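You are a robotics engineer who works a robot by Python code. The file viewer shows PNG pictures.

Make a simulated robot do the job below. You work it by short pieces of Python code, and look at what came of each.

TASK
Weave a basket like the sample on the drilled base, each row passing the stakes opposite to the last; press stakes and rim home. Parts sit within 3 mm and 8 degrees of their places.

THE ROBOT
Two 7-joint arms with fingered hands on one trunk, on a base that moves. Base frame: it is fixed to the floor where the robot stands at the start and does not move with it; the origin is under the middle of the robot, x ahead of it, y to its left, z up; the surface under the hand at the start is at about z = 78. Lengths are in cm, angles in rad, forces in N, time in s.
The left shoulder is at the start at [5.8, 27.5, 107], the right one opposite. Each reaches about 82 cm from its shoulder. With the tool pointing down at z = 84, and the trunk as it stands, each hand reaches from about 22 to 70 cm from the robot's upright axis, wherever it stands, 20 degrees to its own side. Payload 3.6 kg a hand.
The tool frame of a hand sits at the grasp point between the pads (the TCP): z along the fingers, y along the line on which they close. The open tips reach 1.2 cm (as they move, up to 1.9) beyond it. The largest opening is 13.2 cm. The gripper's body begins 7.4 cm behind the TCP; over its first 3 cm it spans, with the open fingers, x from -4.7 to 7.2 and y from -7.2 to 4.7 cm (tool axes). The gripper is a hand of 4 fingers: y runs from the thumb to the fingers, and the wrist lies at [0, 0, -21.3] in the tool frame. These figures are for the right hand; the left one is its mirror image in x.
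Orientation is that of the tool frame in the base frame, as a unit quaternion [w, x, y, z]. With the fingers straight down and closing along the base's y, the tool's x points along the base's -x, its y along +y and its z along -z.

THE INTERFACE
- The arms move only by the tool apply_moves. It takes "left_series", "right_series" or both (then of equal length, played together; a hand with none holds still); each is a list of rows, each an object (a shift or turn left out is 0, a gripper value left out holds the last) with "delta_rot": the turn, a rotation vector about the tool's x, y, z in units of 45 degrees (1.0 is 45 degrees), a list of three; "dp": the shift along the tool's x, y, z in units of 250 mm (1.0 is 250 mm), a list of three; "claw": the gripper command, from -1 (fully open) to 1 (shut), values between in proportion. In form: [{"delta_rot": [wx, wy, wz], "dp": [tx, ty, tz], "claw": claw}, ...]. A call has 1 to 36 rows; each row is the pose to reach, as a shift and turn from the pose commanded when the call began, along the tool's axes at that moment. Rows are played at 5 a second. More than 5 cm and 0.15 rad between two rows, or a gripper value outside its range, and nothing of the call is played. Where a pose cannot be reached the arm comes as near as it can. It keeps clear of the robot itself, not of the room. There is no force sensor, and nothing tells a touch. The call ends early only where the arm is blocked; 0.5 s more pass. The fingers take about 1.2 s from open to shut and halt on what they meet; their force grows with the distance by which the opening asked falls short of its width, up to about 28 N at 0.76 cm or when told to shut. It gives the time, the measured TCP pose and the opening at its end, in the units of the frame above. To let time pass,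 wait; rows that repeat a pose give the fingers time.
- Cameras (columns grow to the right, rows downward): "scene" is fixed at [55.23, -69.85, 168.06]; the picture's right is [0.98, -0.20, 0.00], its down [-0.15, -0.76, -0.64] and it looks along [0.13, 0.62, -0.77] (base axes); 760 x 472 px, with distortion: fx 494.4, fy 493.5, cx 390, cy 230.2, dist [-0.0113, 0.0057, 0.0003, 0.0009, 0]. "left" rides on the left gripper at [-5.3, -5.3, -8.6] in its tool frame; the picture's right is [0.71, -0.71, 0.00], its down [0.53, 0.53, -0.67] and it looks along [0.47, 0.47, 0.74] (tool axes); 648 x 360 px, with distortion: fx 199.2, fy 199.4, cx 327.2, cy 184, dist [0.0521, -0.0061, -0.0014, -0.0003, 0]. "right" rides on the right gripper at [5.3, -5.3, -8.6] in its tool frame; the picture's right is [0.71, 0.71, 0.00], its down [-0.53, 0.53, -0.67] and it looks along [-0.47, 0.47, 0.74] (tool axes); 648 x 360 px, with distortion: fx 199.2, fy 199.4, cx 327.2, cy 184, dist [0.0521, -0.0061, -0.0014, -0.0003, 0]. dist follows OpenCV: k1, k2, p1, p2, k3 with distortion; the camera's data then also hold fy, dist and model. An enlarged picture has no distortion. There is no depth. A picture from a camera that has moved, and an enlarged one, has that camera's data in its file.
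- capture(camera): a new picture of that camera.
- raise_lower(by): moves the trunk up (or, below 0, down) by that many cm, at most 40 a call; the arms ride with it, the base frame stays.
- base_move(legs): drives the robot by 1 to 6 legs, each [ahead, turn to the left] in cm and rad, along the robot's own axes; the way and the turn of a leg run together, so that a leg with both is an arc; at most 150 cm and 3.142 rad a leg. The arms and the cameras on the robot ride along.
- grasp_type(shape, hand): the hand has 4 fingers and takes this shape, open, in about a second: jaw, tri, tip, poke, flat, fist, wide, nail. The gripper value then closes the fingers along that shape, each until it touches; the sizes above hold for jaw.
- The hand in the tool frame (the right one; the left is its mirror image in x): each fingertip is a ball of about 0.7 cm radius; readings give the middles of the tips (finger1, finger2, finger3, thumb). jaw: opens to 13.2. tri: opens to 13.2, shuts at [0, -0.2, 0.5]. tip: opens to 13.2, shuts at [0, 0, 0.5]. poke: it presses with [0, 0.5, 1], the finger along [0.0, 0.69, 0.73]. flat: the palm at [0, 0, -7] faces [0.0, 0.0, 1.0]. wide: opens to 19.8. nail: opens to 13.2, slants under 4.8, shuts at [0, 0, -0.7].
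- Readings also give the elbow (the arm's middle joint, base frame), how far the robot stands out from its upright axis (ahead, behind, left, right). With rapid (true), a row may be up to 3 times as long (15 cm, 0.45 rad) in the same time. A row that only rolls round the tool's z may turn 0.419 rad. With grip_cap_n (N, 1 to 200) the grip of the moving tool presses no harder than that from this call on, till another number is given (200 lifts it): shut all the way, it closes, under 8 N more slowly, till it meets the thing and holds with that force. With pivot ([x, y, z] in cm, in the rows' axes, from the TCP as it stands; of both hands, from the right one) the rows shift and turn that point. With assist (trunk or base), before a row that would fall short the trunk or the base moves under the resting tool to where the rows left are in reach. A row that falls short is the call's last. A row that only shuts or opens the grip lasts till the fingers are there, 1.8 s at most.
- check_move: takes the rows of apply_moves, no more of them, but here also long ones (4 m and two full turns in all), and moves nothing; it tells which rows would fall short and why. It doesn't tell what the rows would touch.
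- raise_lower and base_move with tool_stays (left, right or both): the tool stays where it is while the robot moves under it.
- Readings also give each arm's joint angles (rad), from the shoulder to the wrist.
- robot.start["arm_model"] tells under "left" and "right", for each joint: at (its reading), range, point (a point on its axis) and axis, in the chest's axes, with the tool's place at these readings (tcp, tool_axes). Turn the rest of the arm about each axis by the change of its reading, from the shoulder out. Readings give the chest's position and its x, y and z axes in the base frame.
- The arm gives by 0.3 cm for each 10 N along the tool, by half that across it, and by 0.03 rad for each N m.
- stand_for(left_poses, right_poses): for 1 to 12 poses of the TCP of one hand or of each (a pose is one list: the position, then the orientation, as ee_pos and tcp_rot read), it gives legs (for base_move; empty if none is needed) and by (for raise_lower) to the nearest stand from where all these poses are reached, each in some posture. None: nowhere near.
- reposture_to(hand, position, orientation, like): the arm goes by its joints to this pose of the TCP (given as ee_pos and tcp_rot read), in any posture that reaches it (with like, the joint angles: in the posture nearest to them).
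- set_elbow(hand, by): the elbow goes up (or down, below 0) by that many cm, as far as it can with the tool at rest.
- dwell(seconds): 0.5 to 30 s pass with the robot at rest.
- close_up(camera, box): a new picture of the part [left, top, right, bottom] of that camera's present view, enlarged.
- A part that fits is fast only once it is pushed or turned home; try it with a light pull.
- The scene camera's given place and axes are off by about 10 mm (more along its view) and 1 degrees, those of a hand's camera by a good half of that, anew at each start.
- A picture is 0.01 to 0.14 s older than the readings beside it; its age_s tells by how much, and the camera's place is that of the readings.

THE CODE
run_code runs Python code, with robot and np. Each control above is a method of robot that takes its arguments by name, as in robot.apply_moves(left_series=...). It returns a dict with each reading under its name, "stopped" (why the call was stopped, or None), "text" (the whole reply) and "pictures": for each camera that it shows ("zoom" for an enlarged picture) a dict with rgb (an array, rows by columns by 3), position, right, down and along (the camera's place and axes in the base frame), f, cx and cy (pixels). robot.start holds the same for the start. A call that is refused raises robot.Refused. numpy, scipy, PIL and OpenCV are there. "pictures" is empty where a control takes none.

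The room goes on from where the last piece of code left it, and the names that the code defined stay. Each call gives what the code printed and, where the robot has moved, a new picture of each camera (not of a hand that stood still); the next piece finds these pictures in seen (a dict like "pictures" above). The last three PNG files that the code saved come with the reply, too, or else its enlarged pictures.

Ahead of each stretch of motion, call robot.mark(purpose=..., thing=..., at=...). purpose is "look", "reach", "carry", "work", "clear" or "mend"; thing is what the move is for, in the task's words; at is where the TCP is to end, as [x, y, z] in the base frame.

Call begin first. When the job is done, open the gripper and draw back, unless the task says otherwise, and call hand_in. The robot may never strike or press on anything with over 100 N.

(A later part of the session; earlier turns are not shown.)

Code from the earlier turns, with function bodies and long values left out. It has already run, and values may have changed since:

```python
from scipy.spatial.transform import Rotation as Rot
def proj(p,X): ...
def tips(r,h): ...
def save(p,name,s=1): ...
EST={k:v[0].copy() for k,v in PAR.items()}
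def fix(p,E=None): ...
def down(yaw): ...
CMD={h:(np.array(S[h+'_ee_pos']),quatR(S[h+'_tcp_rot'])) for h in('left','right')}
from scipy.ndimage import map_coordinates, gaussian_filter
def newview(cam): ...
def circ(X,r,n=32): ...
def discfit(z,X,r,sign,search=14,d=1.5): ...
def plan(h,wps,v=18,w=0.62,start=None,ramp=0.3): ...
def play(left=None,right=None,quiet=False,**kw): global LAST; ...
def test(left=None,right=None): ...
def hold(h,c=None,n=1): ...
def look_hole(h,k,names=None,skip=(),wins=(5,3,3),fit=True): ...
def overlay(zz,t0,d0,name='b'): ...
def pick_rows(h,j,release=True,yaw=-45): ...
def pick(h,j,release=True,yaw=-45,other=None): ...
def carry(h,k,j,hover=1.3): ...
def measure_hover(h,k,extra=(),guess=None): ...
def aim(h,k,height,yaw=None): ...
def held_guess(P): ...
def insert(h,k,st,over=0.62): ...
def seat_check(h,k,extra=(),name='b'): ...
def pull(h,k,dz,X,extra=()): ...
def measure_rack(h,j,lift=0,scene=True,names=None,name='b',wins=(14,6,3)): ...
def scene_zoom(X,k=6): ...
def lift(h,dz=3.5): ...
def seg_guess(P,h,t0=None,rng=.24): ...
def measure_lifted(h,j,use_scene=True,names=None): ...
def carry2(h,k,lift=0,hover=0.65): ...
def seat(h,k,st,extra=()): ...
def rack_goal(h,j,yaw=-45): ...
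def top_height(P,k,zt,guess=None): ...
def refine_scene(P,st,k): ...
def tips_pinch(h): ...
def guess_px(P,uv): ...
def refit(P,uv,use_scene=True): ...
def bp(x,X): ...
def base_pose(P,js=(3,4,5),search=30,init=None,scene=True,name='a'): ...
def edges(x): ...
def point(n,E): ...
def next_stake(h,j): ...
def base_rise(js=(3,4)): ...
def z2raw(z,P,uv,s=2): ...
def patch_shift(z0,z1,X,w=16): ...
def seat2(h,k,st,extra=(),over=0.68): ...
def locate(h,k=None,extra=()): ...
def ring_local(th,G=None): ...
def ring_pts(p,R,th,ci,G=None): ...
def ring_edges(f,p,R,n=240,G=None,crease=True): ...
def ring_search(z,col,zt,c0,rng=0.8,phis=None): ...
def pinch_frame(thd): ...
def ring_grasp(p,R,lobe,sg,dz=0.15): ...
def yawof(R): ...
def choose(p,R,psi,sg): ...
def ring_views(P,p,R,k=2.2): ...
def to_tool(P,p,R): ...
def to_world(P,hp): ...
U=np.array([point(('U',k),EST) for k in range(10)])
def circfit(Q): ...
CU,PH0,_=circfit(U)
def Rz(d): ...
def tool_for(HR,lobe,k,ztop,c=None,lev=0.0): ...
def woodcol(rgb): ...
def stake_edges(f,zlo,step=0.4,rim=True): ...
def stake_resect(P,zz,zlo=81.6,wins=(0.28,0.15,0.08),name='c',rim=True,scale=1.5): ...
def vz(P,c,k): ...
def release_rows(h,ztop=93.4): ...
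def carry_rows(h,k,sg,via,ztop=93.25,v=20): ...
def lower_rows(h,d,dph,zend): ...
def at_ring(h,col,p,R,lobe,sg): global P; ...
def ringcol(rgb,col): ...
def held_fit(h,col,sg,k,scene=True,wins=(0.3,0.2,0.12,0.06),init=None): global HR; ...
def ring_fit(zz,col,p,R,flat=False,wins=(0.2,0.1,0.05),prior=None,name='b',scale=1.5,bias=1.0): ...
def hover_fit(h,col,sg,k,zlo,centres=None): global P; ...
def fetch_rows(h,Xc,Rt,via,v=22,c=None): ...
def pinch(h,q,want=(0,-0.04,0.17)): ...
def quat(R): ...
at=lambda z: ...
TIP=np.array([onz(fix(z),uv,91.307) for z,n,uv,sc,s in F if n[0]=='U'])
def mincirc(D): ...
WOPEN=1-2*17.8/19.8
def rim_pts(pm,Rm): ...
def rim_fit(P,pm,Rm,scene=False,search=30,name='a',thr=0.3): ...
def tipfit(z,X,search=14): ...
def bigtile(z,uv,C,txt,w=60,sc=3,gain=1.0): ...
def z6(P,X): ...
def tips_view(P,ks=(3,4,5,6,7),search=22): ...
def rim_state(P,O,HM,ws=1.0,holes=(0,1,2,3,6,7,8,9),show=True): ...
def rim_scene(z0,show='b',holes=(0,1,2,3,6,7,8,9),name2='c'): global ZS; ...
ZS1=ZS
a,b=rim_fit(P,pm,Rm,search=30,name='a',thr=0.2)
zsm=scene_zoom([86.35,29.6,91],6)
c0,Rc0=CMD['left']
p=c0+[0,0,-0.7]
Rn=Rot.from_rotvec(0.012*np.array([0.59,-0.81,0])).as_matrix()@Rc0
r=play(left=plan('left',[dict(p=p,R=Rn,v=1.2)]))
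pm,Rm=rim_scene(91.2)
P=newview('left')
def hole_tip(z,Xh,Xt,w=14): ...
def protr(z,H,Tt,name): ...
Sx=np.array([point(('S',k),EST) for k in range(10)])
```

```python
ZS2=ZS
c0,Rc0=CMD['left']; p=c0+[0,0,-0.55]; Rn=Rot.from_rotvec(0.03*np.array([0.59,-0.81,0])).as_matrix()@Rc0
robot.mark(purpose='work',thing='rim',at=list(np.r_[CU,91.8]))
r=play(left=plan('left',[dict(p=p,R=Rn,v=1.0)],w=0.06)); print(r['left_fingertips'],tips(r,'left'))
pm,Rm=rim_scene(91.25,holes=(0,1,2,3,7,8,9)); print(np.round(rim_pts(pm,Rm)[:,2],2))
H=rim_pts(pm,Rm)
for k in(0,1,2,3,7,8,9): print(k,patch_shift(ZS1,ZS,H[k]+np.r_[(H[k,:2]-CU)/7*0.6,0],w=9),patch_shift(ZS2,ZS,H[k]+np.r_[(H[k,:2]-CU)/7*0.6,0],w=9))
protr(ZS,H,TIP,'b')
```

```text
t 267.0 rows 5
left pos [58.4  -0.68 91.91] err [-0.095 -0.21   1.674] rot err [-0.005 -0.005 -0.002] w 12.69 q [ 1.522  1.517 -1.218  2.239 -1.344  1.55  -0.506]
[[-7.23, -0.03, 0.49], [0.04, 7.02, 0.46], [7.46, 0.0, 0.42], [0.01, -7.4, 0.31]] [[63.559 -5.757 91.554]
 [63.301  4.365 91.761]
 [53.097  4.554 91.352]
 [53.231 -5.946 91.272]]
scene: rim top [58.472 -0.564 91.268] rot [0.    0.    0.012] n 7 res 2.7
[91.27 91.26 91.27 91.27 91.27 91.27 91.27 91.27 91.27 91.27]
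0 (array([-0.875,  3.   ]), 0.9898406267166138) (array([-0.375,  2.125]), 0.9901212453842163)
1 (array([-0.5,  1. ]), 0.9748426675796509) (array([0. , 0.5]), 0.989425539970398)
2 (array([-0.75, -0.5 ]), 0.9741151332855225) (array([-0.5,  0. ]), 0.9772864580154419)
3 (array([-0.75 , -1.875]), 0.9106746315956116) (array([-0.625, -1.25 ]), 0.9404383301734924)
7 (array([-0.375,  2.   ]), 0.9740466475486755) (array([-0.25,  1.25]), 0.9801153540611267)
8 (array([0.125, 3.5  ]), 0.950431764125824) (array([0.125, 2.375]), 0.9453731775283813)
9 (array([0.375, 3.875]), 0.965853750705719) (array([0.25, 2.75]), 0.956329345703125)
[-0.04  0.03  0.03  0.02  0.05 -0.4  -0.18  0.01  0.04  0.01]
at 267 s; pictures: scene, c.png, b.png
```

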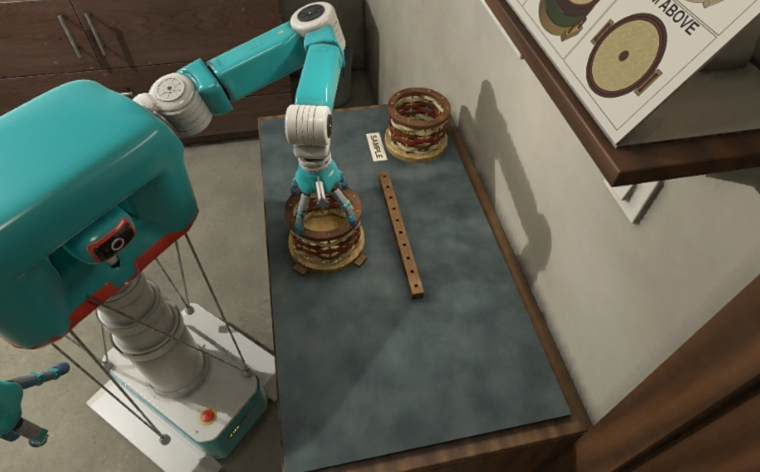

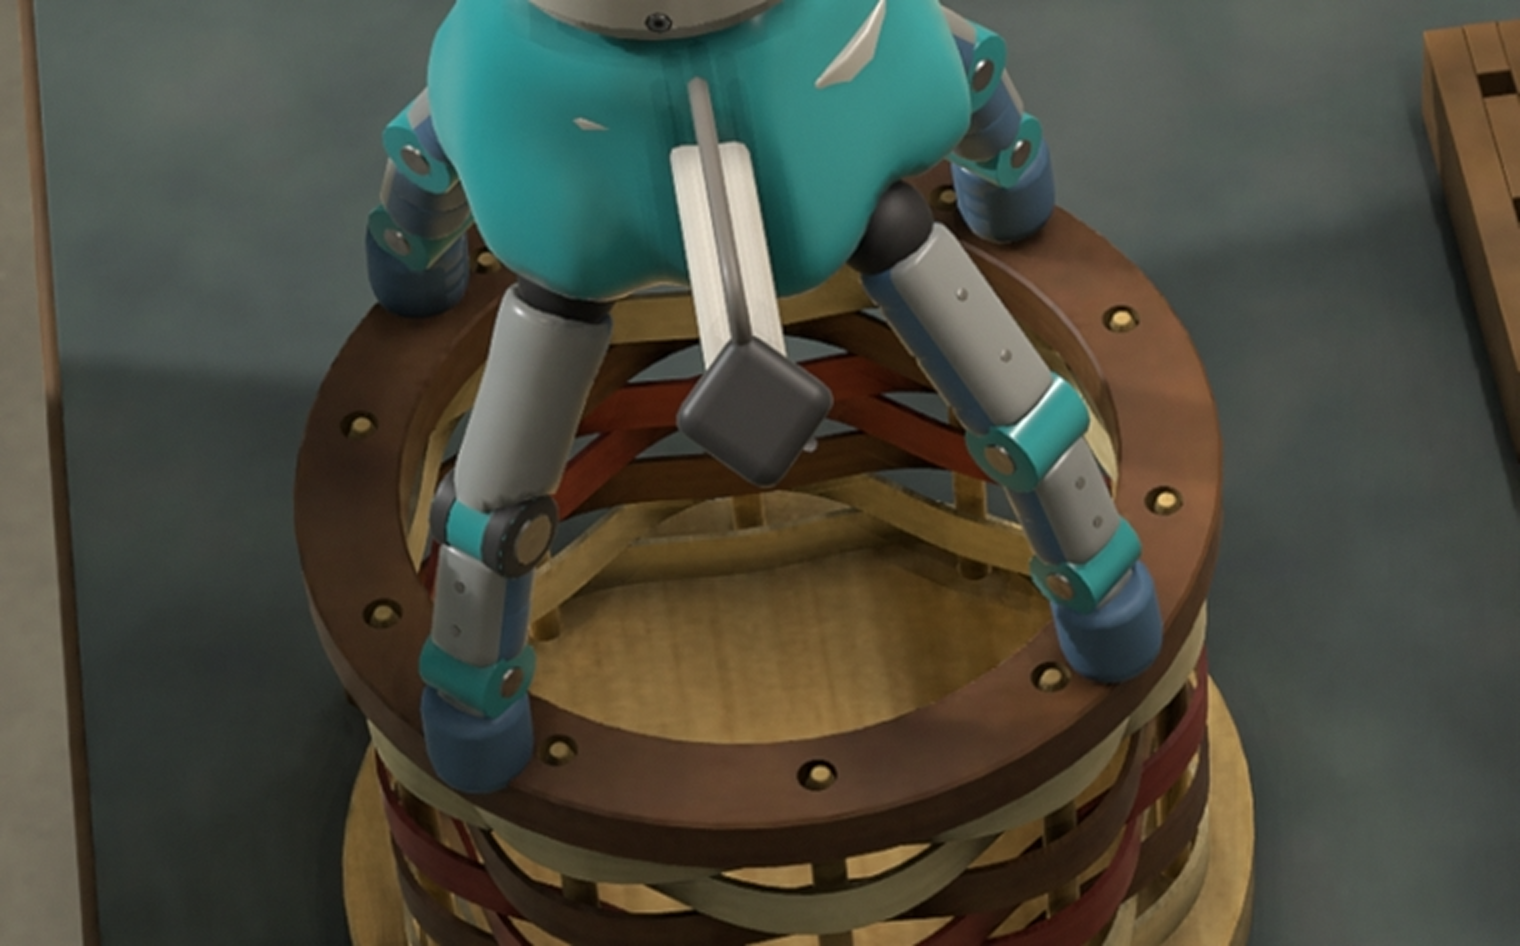

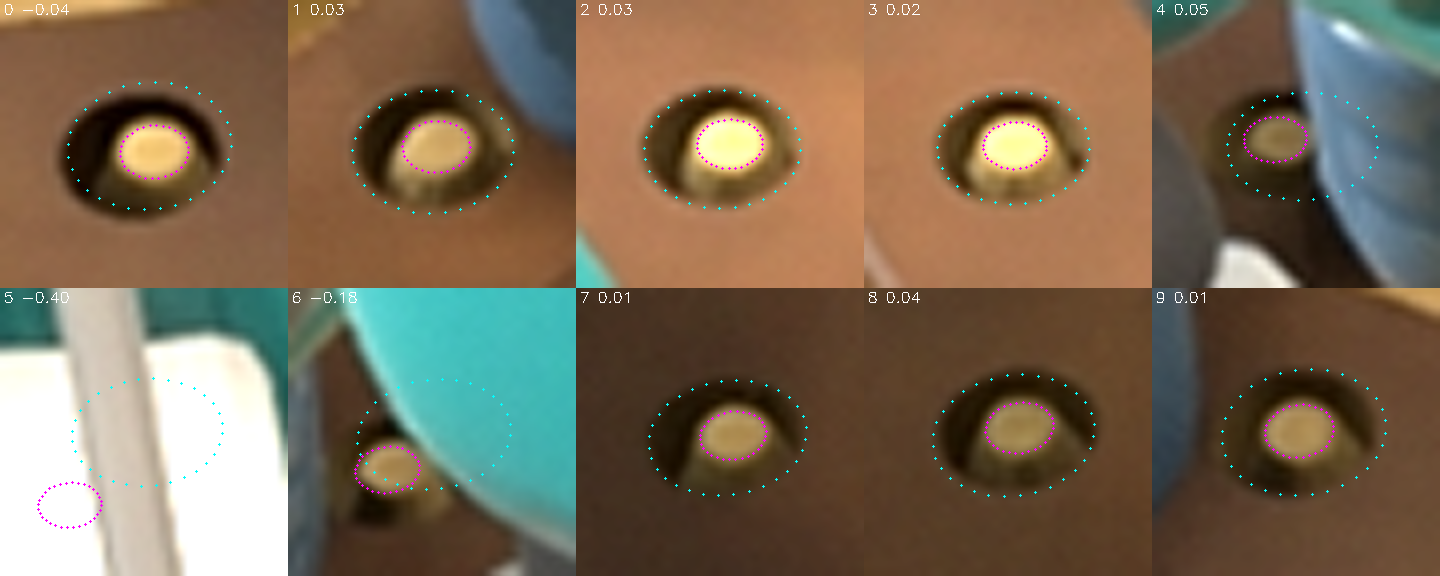

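```python
c0,Rc0=CMD['left']; Rv=down(yawof(Rc0)); cw=1-2*13.2/19.8
p1=np.r_[c0[:2],92.1]; p2=np.r_[c0[:2],90.3]
tr=plan('left',[dict(p=p1,R=Rv,v=3)],w=0.12,start=(c0,Rc0,cw))
tr+=plan('left',[dict(p=p1+[0,0,0.15],c=WOPEN,v=0.5)],start=(p1,Rv,cw))
print(len(tr))
robot.mark(purpose='work',thing='rim',at=list(np.r_[CU,92.2]))
r=play(left=tr); print(r['left_fingertips'],r['left_grip_width'])
pm,Rm=rim_scene(91.28,holes=(0,1,2,3,6,7,8,9)); ZS3=ZS; H=rim_pts(pm,Rm); print(np.round(H[:,2],2))
protr(ZS,H,TIP,'b')
```

```text
9
t 270.6 rows 9
left pos [58.57 -0.59 92.29] err [ 0.075 -0.12   0.04 ] rot err [-0.003  0.003 -0.004] w 17.9 q [ 1.511  1.546 -1.201  2.229 -1.295  1.529 -0.546]
[[-9.55, 0.07, -1.09], [0.01, 9.73, -1.01], [9.65, 0.01, -1.0], [-0.04, -9.59, -1.11]] 17.9
scene: rim top [58.485 -0.564 91.275] rot [ 0.    -0.001  0.009] n 6 res 1.6
[91.27 91.28 91.28 91.28 91.28 91.28 91.27 91.27 91.27 91.27]
[ 0.16  0.05  0.12  0.02  0.21  0.54 -0.    0.01 -0.39  0.01]
at 271 s; pictures: scene, left, c.png, b.png
```

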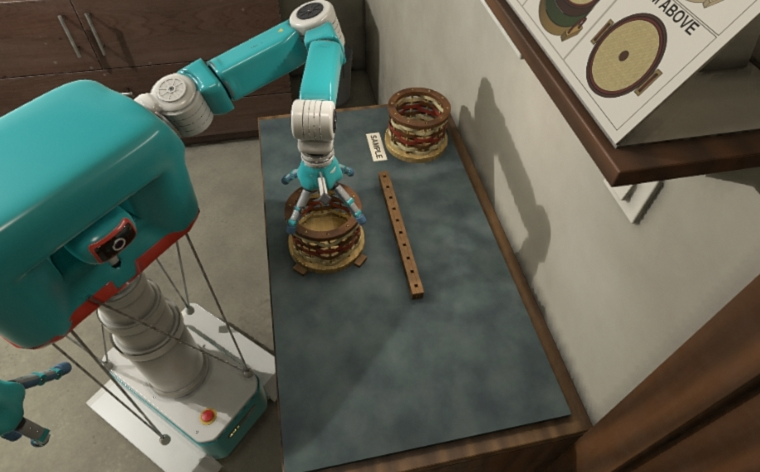

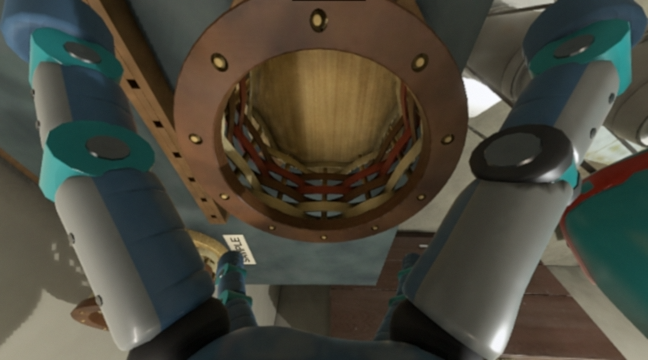

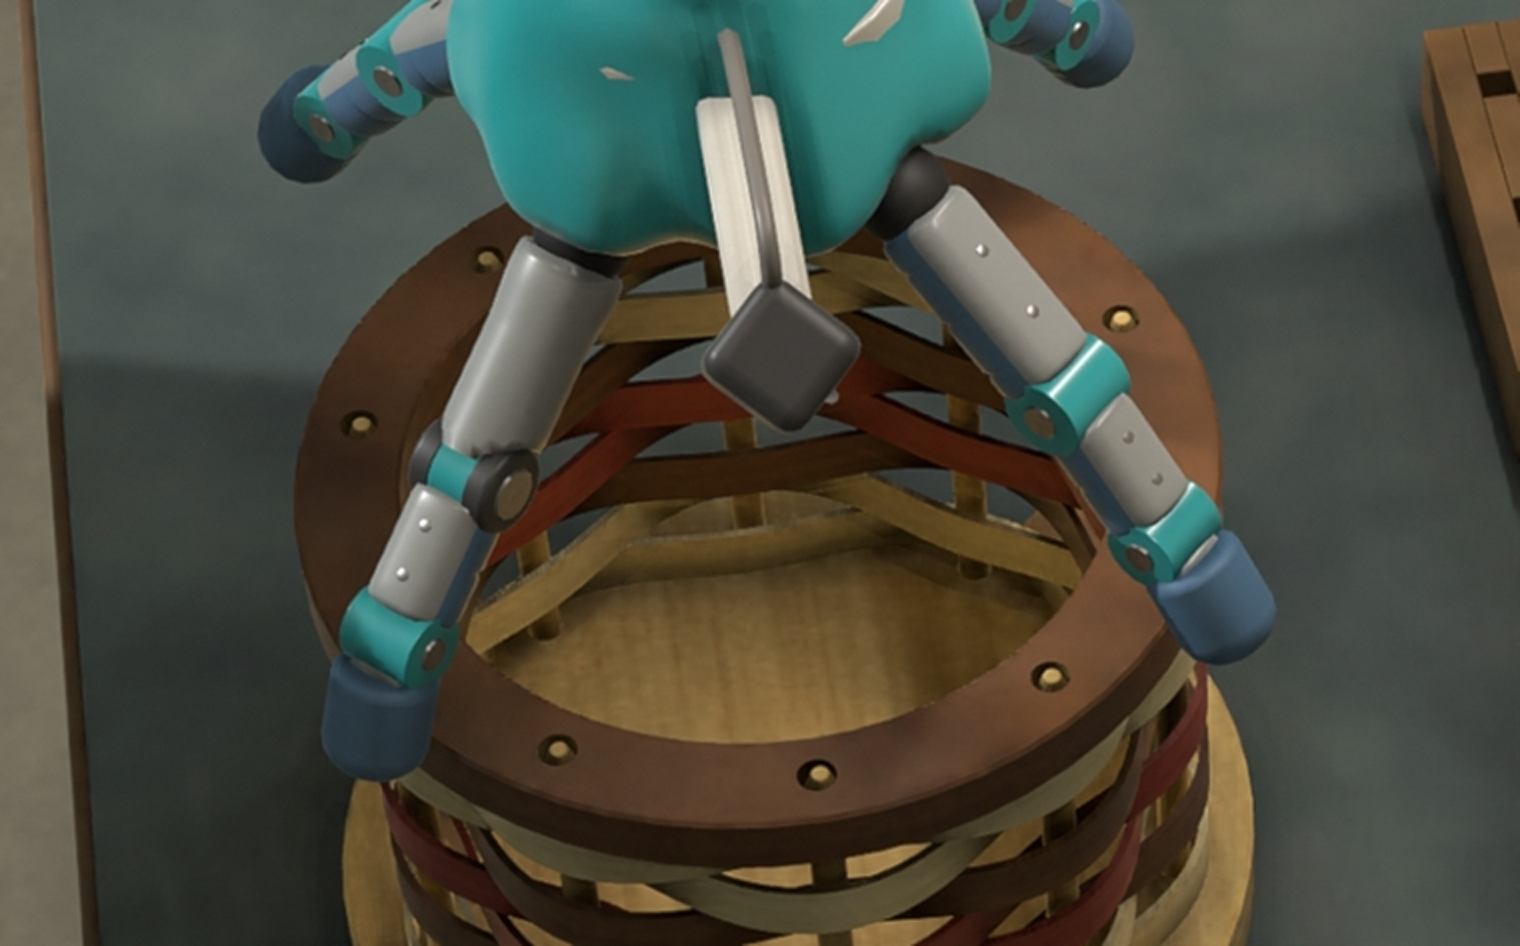

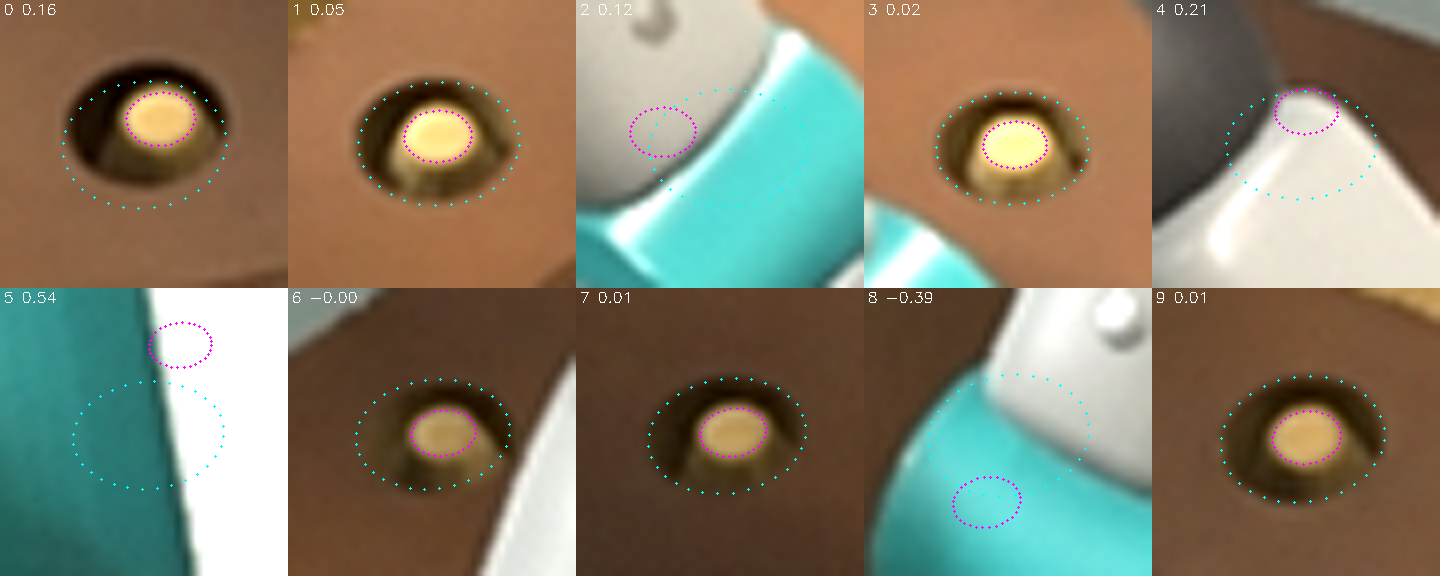

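```python
ZA0=scene_zoom([58.4,-0.5,85.5],5)
c0,Rc0=CMD['left']; p2=np.r_[c0[0]-0.03,c0[1]+0.05,90.3]
robot.mark(purpose='reach',thing='rim',at=list(p2))
r=play(left=plan('left',[dict(p=p2,v=4)])+[(p2,Rc0,1.0)],grip_cap_n=10); print(r['left_fingertips'],r['left_grip_width'])
ZA1=scene_zoom([58.4,-0.5,85.5],5)
def shifts(z0,z1):
    for nm,X in [('rim0',np.r_[U[0,:2],91.27]),('rim7',np.r_[U[7,:2],91.27]),('rim3',np.r_[U[3,:2],91.27]),('base near',np.r_[CU+[0,-8.4],80.8]),('base right',np.r_[CU+8.4*np.array([0.9,-0.44]),81.0]),('base left',np.r_[CU+8.4*np.array([-0.85,-0.53]),81.0]),('foot0',np.r_[U[0,:2],81.5]),('foot5',np.r_[U[5,:2],81.5]),('rack',[75,0,81.6])]:
        try: s,c=patch_shift(z0,z1,X,w=11); print('  %-10s'%nm,s,round(c,2))
        except Exception as e: print('  ',nm,'n/a')
shifts(ZA0,ZA1); save(ZA1,'c',2)
```

```text
t 272.9 rows 5
left pos [58.41 -0.52 90.32] err [-0.055 -0.1    0.02 ] rot err [-0.004  0.002 -0.001] w 15.51 q [ 1.473  1.539 -1.216  2.246 -1.342  1.492 -0.534]
[[-8.58, 0.03, -0.26], [0.0, 8.46, -0.12], [8.44, -0.06, -0.23], [-0.01, -8.51, -0.21]] 15.51
  rim0       [0. 0.] 1.0
  rim7       [0. 0.] 0.99
  rim3       [0. 0.] 0.79
  base near  [0. 0.] 1.0
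  base right [0. 0.] 1.0
  base left  [0. 0.] 0.99
  foot0      [0. 0.] 0.99
  foot5      [-0.125  0.125] 0.95
  rack       [0. 0.] 0.99
at 273 s; pictures: scene, left, c.png
```

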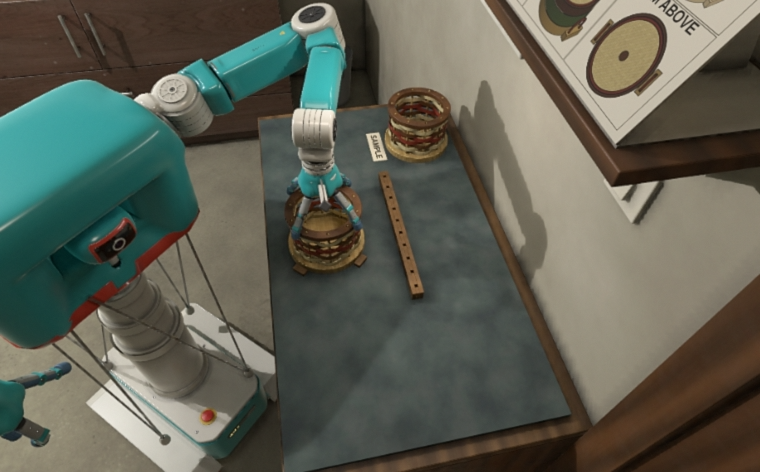

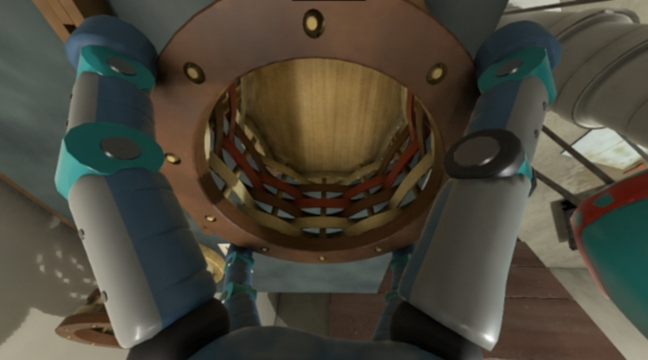

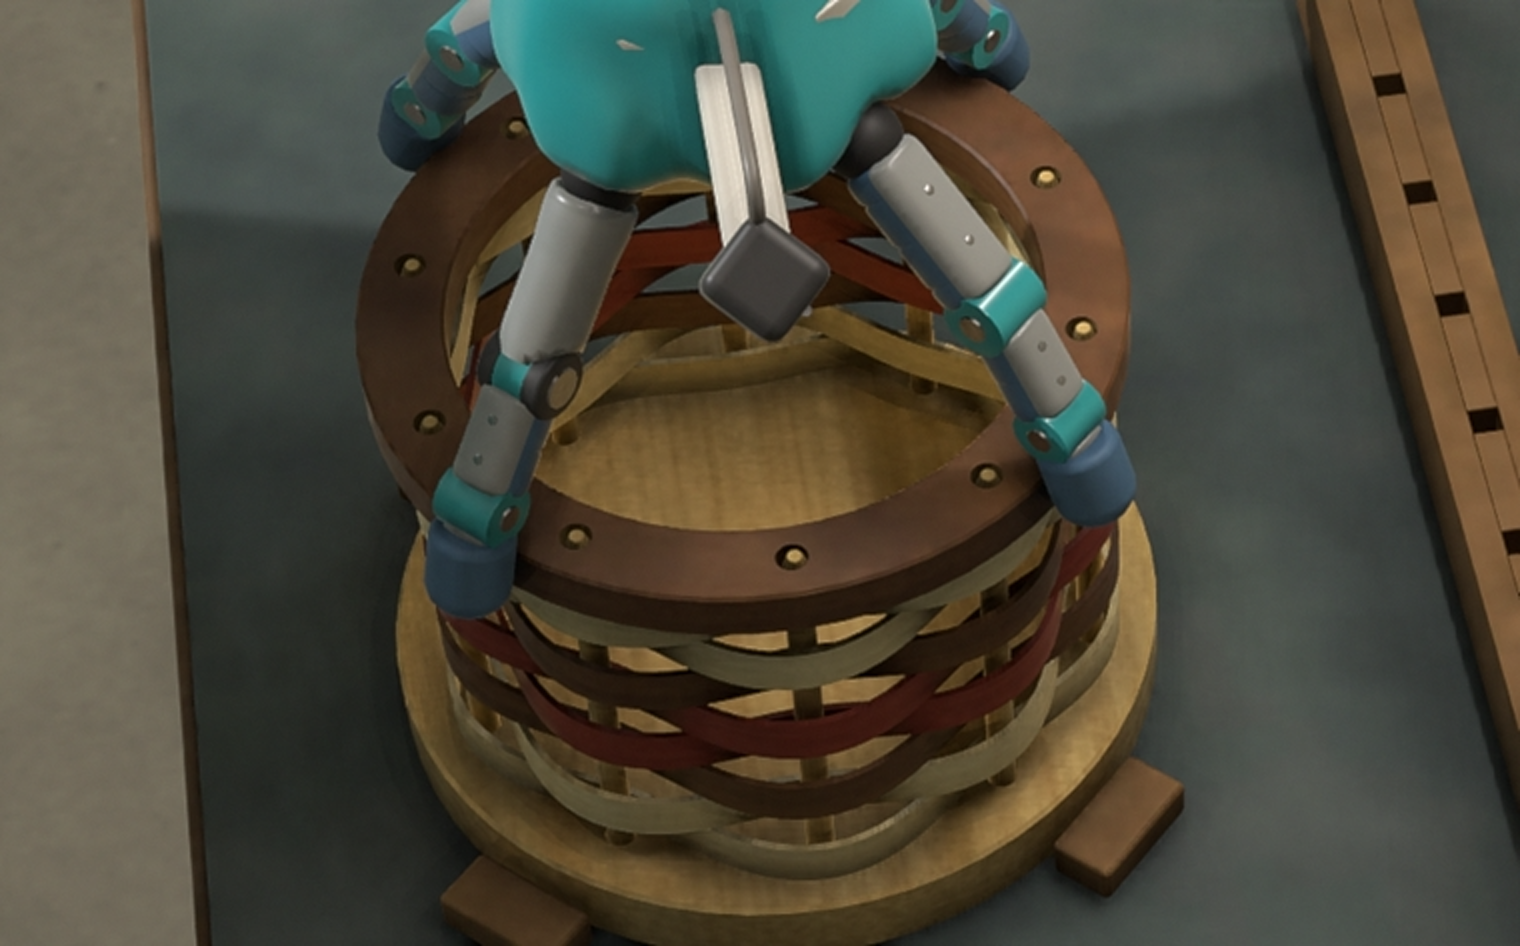

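```python
c0,Rc0=CMD['left']
robot.mark(purpose='work',thing='rim',at=list(c0+[0,0,0.5]))
r=play(left=plan('left',[dict(p=c0+[0,0,0.5],v=1.2)])); print(r['left_fingertips'],r['left_grip_width'])
ZA2=scene_zoom([58.4,-0.5,85.5],5); shifts(ZA1,ZA2); save(ZA2,'c',2)
```

```text
t 274.2 rows 4
left pos [58.43 -0.45 90.65] err [-0.035 -0.03  -0.15 ] rot err [-0.003  0.003 -0.004] w 15.57 q [ 1.477  1.541 -1.211  2.243 -1.333  1.499 -0.539]
[[-8.44, -0.05, -0.22], [0.07, 8.47, -0.23], [8.28, 0.04, -0.08], [0.01, -8.42, -0.18]] 15.57
  rim0       [ 1.125 -3.25 ] 0.99
  rim7       [ 0.875 -3.75 ] 0.98
  rim3       [ 1.375 -2.   ] 0.99
  base near  [-0.625 -2.125] 0.99
  base right [ 0.    -2.125] 0.99
  base left  [-1.125 -3.   ] 0.98
  foot0      [-0.375 -2.125] 0.95
  foot5      [-0.25  -1.875] 0.9
  rack       [0. 0.] 0.99
at 274 s; pictures: scene, left, c.png
```

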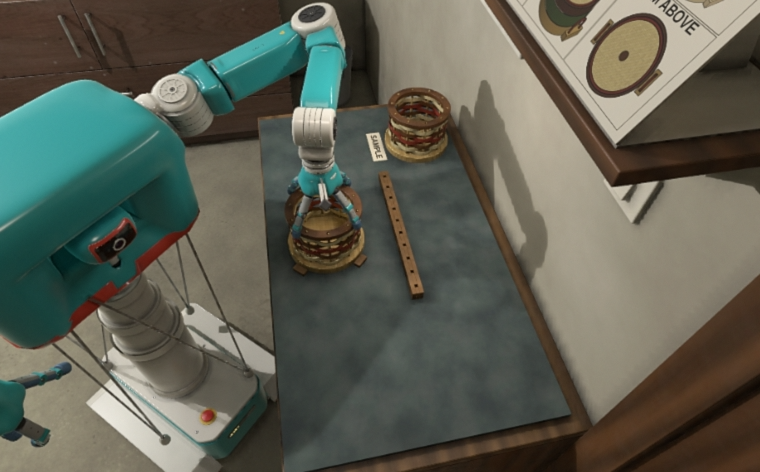

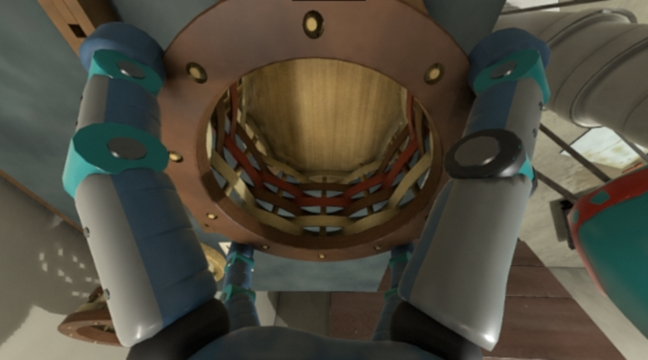

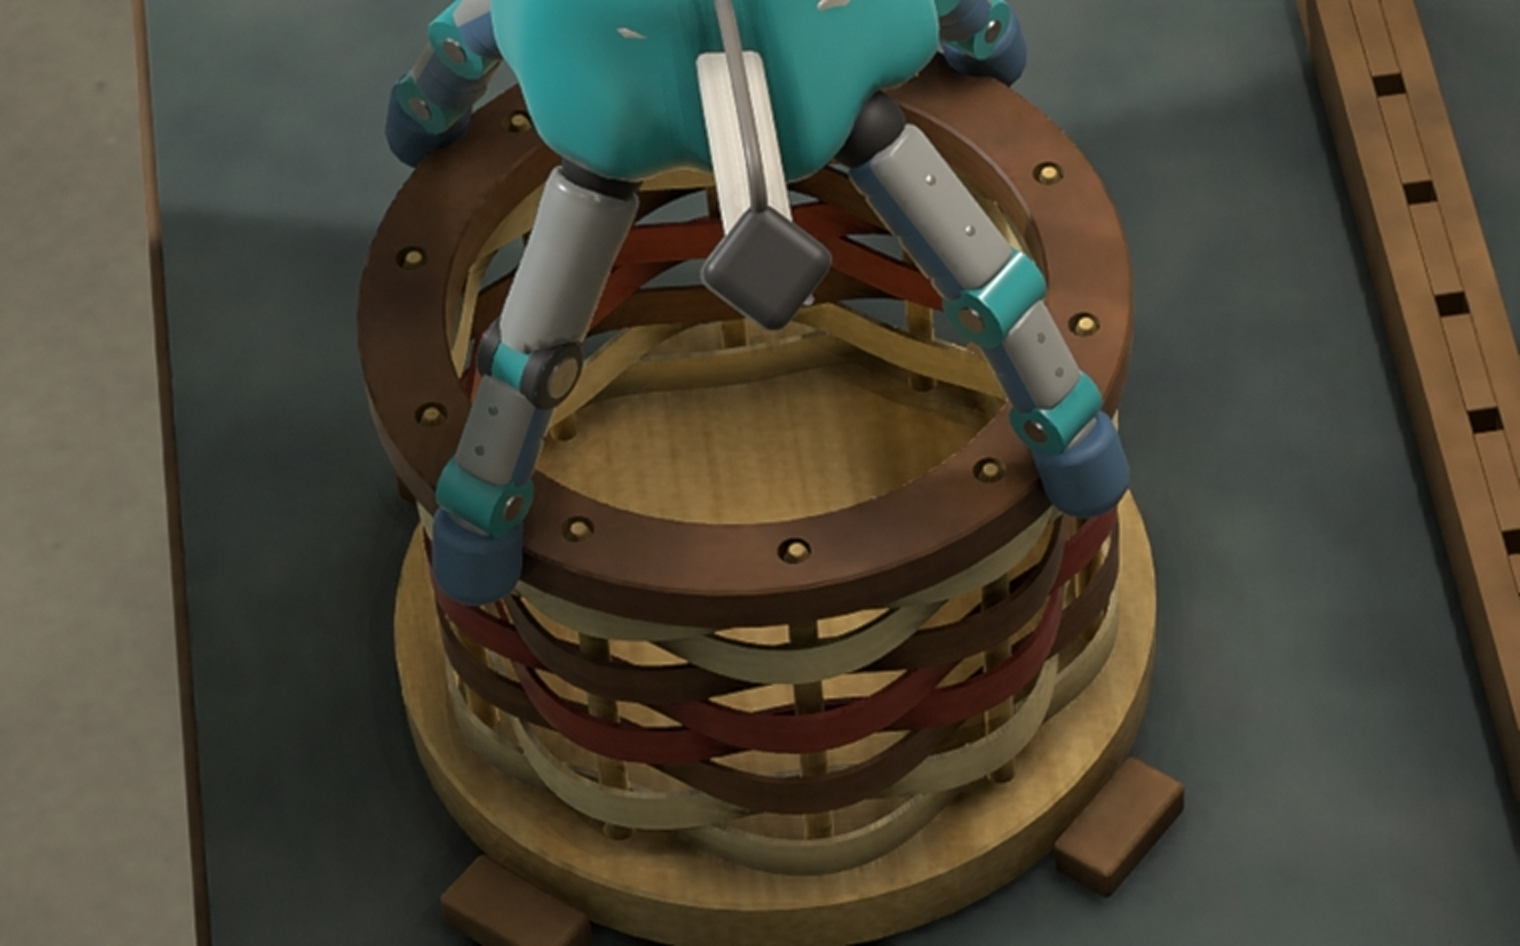

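```python
c0,Rc0=CMD['left']; p=c0-[0,0,0.5]
robot.mark(purpose='work',thing='rim',at=list(p))
r=play(left=plan('left',[dict(p=p,v=1.5)]),quiet=True)
ZA3=scene_zoom([58.4,-0.5,85.5],5); shifts(ZA1,ZA3)
robot.mark(purpose='clear',thing='rim',at=[54,22,103])
r=play(left=hold('left',-0.9,1),quiet=True); print(r['left_fingertips'])
tr=plan('left',[dict(p=p+[0,0,7],b=3,v=12),dict(p=[54,22,103])],v=20); ok=test(left=tr); print(ok)
if ok and min(np.abs(np.array(r['left_fingertips'])[:,:2]).max(1))>9.2:
    r=play(left=tr)
ZA4=scene_zoom([58.4,-0.5,85.5],5); shifts(ZA1,ZA4); save(ZA4,'c',2)
```

```text
rim0       [0.75  0.875] 1.0
  rim7       [0.875 0.625] 0.99
  rim3       [1.    0.875] 0.99
  base near  [0.875 1.   ] 0.99
  base right [0.875 0.875] 0.99
  base left  [0.125 0.125] 0.99
  foot0      [0.75  0.875] 0.99
  foot5      [1.    0.875] 0.95
  rack       [0. 0.] 0.99
[[-10.2, 0.1, -1.5], [0.05, 10.12, -1.5], [10.2, -0.03, -1.49], [0.04, -10.15, -1.35]]
True
t 279.4 rows 11
left pos [ 53.98  21.84 102.96] err [-0.02 -0.16 -0.04] rot err [-0.006  0.002 -0.003] w 18.86 q [ 1.772  2.431 -1.143  2.402 -0.908  1.85  -1.115]
  rim0       [0.75  0.875] 0.99
  rim7       [1.    0.625] 0.93
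  rim3       [1.    0.875] 0.99
  base near  [1.125 0.875] 0.99
  base right [0.875 0.875] 1.0
  base left  [0.25 0.25] 0.98
  foot0      [0.75  0.875] 0.98
  foot5      [1.125 0.75 ] 0.88
  rack       [ 0.    -0.125] 0.99
at 279 s; pictures: scene, left, c.png
```

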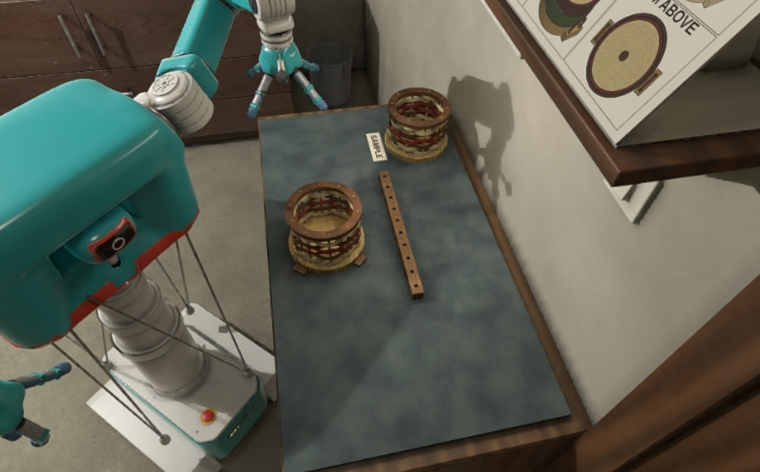

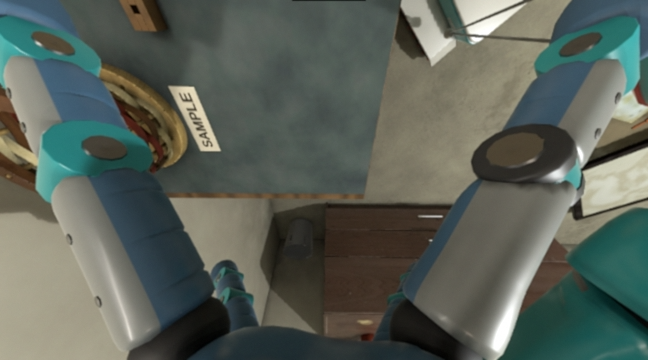

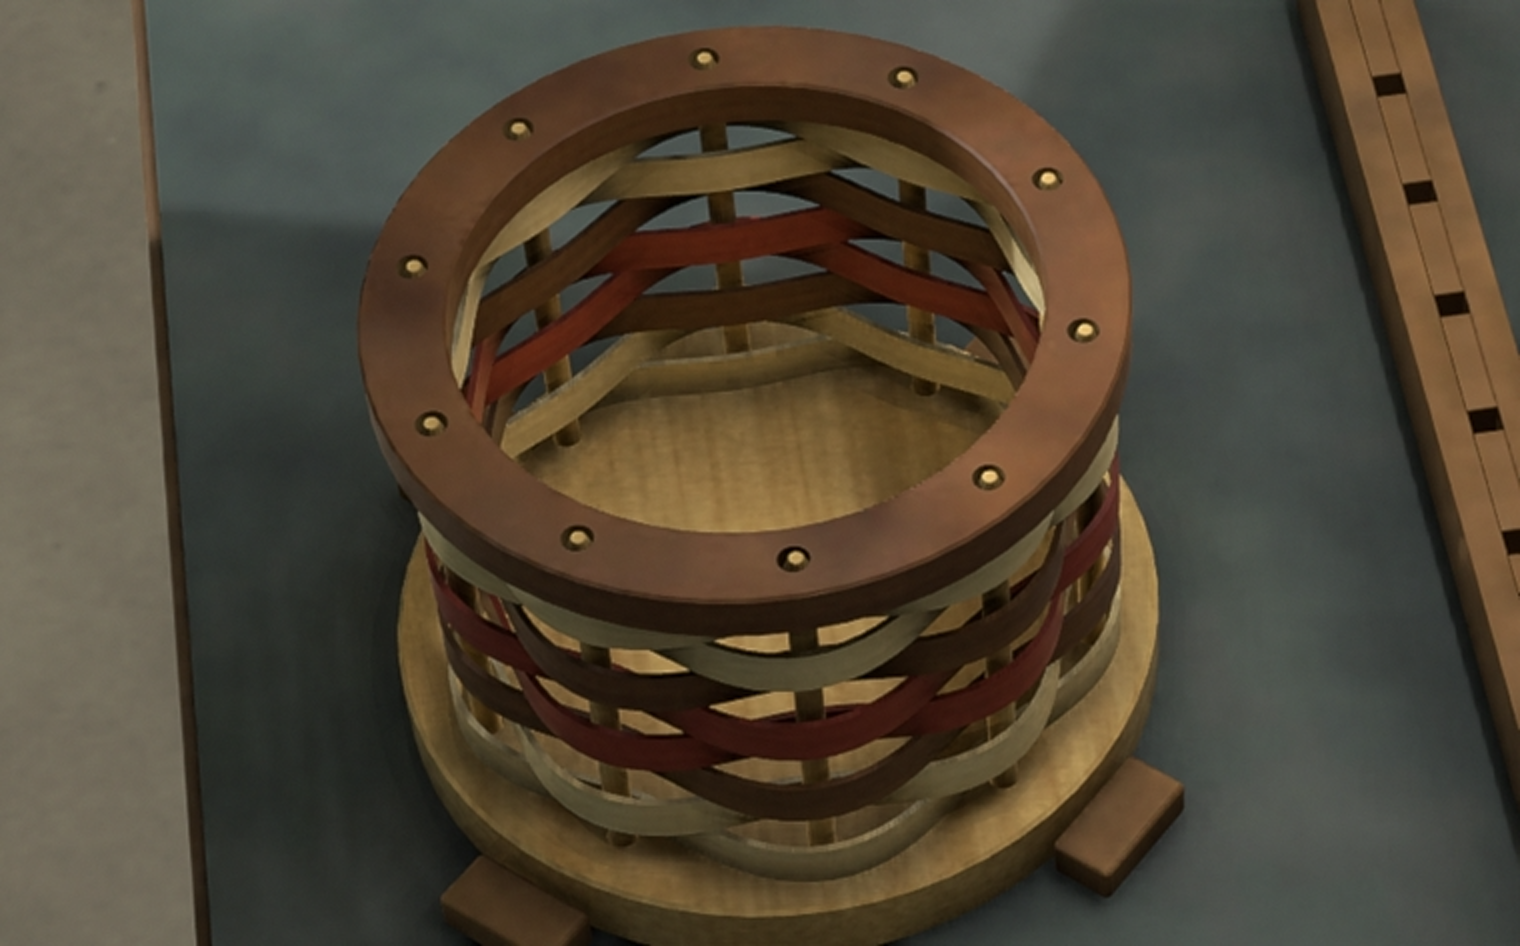

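```python
pm,Rm=rim_scene(91.26,holes=range(10),show=None,name2=None); H=rim_pts(pm,Rm); print(np.round(H[:,2],2))
protr(ZS,H,H+[0,0,0.03],'b')
a=scene_zoom([58.45,-0.5,86],5.5); b=scene_zoom([86.35,29.6,85.5],6)
save(np.hstack([a['rgb'][:,130:630],b['rgb'][:,130:630]]),'a',1.5)
s0=dict(robot.start['pictures']['scene'],cam='scene',view='s'); s1=dict(robot.capture(camera='scene')['pictures']['scene'],cam='scene',view='s')
for nm,X in[('sample',[86.35,22,81]),('card',[75,29,79.4]),('rack end',[75,-18,81]),('cleat',[52,-7,80.3])]: print(nm,patch_shift(s0,s1,X,w=8))
```

```text
scene: rim top [58.516 -0.564 91.223] rot [ 0.002 -0.001  0.009] n 10 res 1.0
[91.21 91.22 91.23 91.24 91.24 91.24 91.23 91.22 91.21 91.21]
[-0.04  0.03  0.03  0.03  0.01  0.05  0.04  0.03  0.03  0.01]
sample (array([0.   , 0.125]), 0.9652751684188843)
card (array([0., 0.]), 0.997528076171875)
rack end (array([0., 0.]), 0.9496079087257385)
cleat (array([0.125, 0.25 ]), 0.9445273280143738)
at 279 s; pictures: b.png, a.png
```

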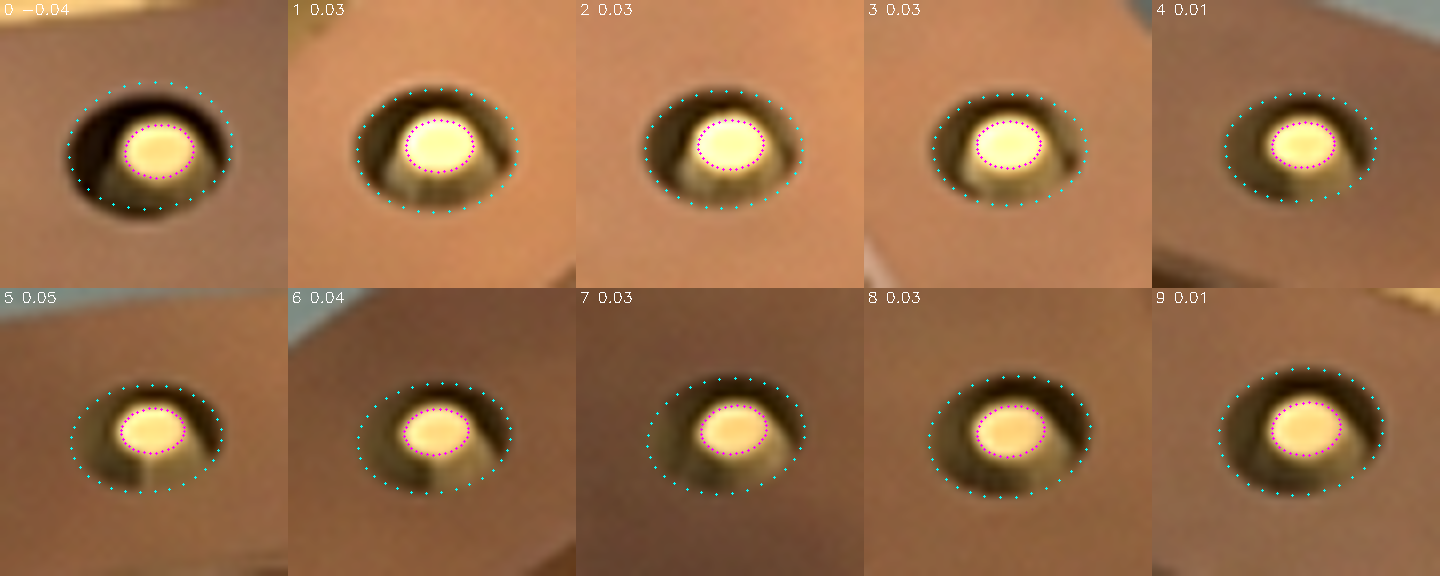

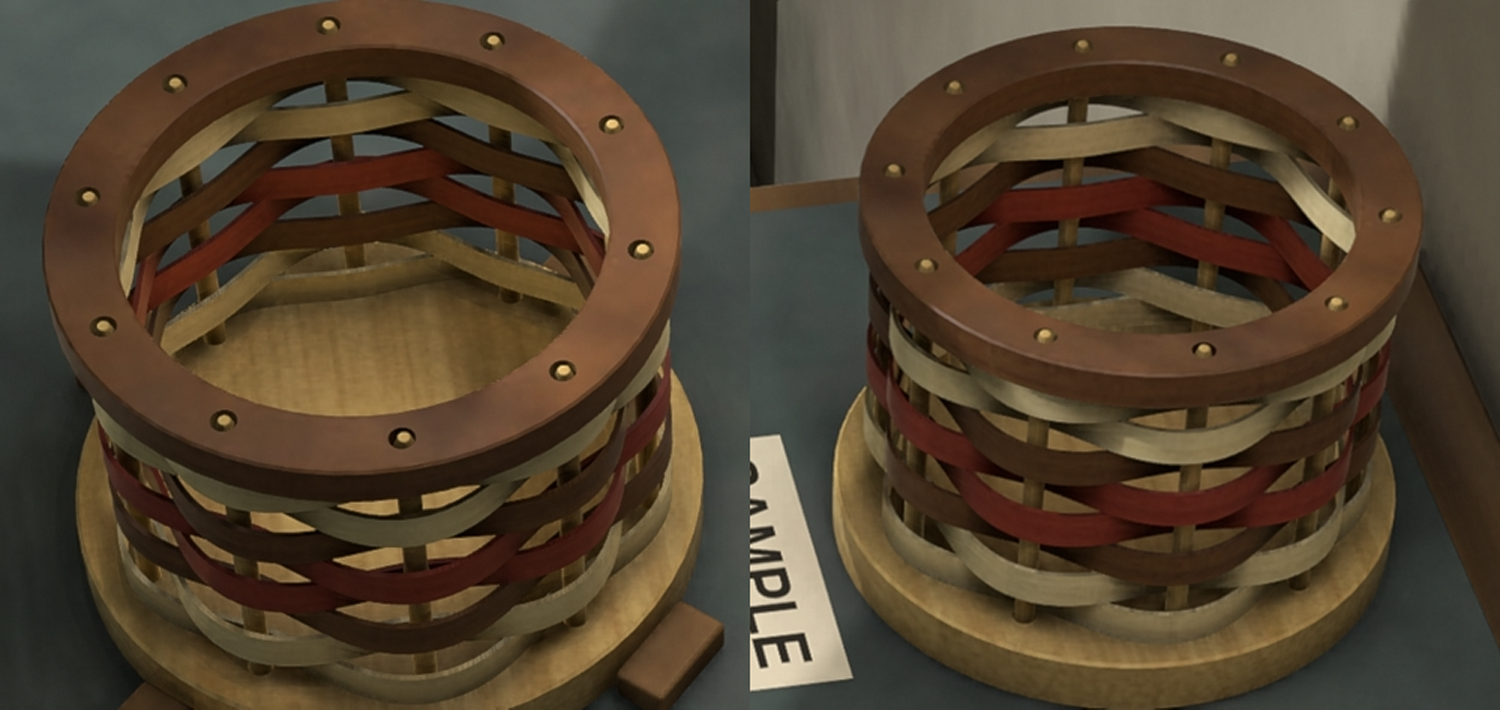

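Request:
hand_in()

```text
Handed in.
```

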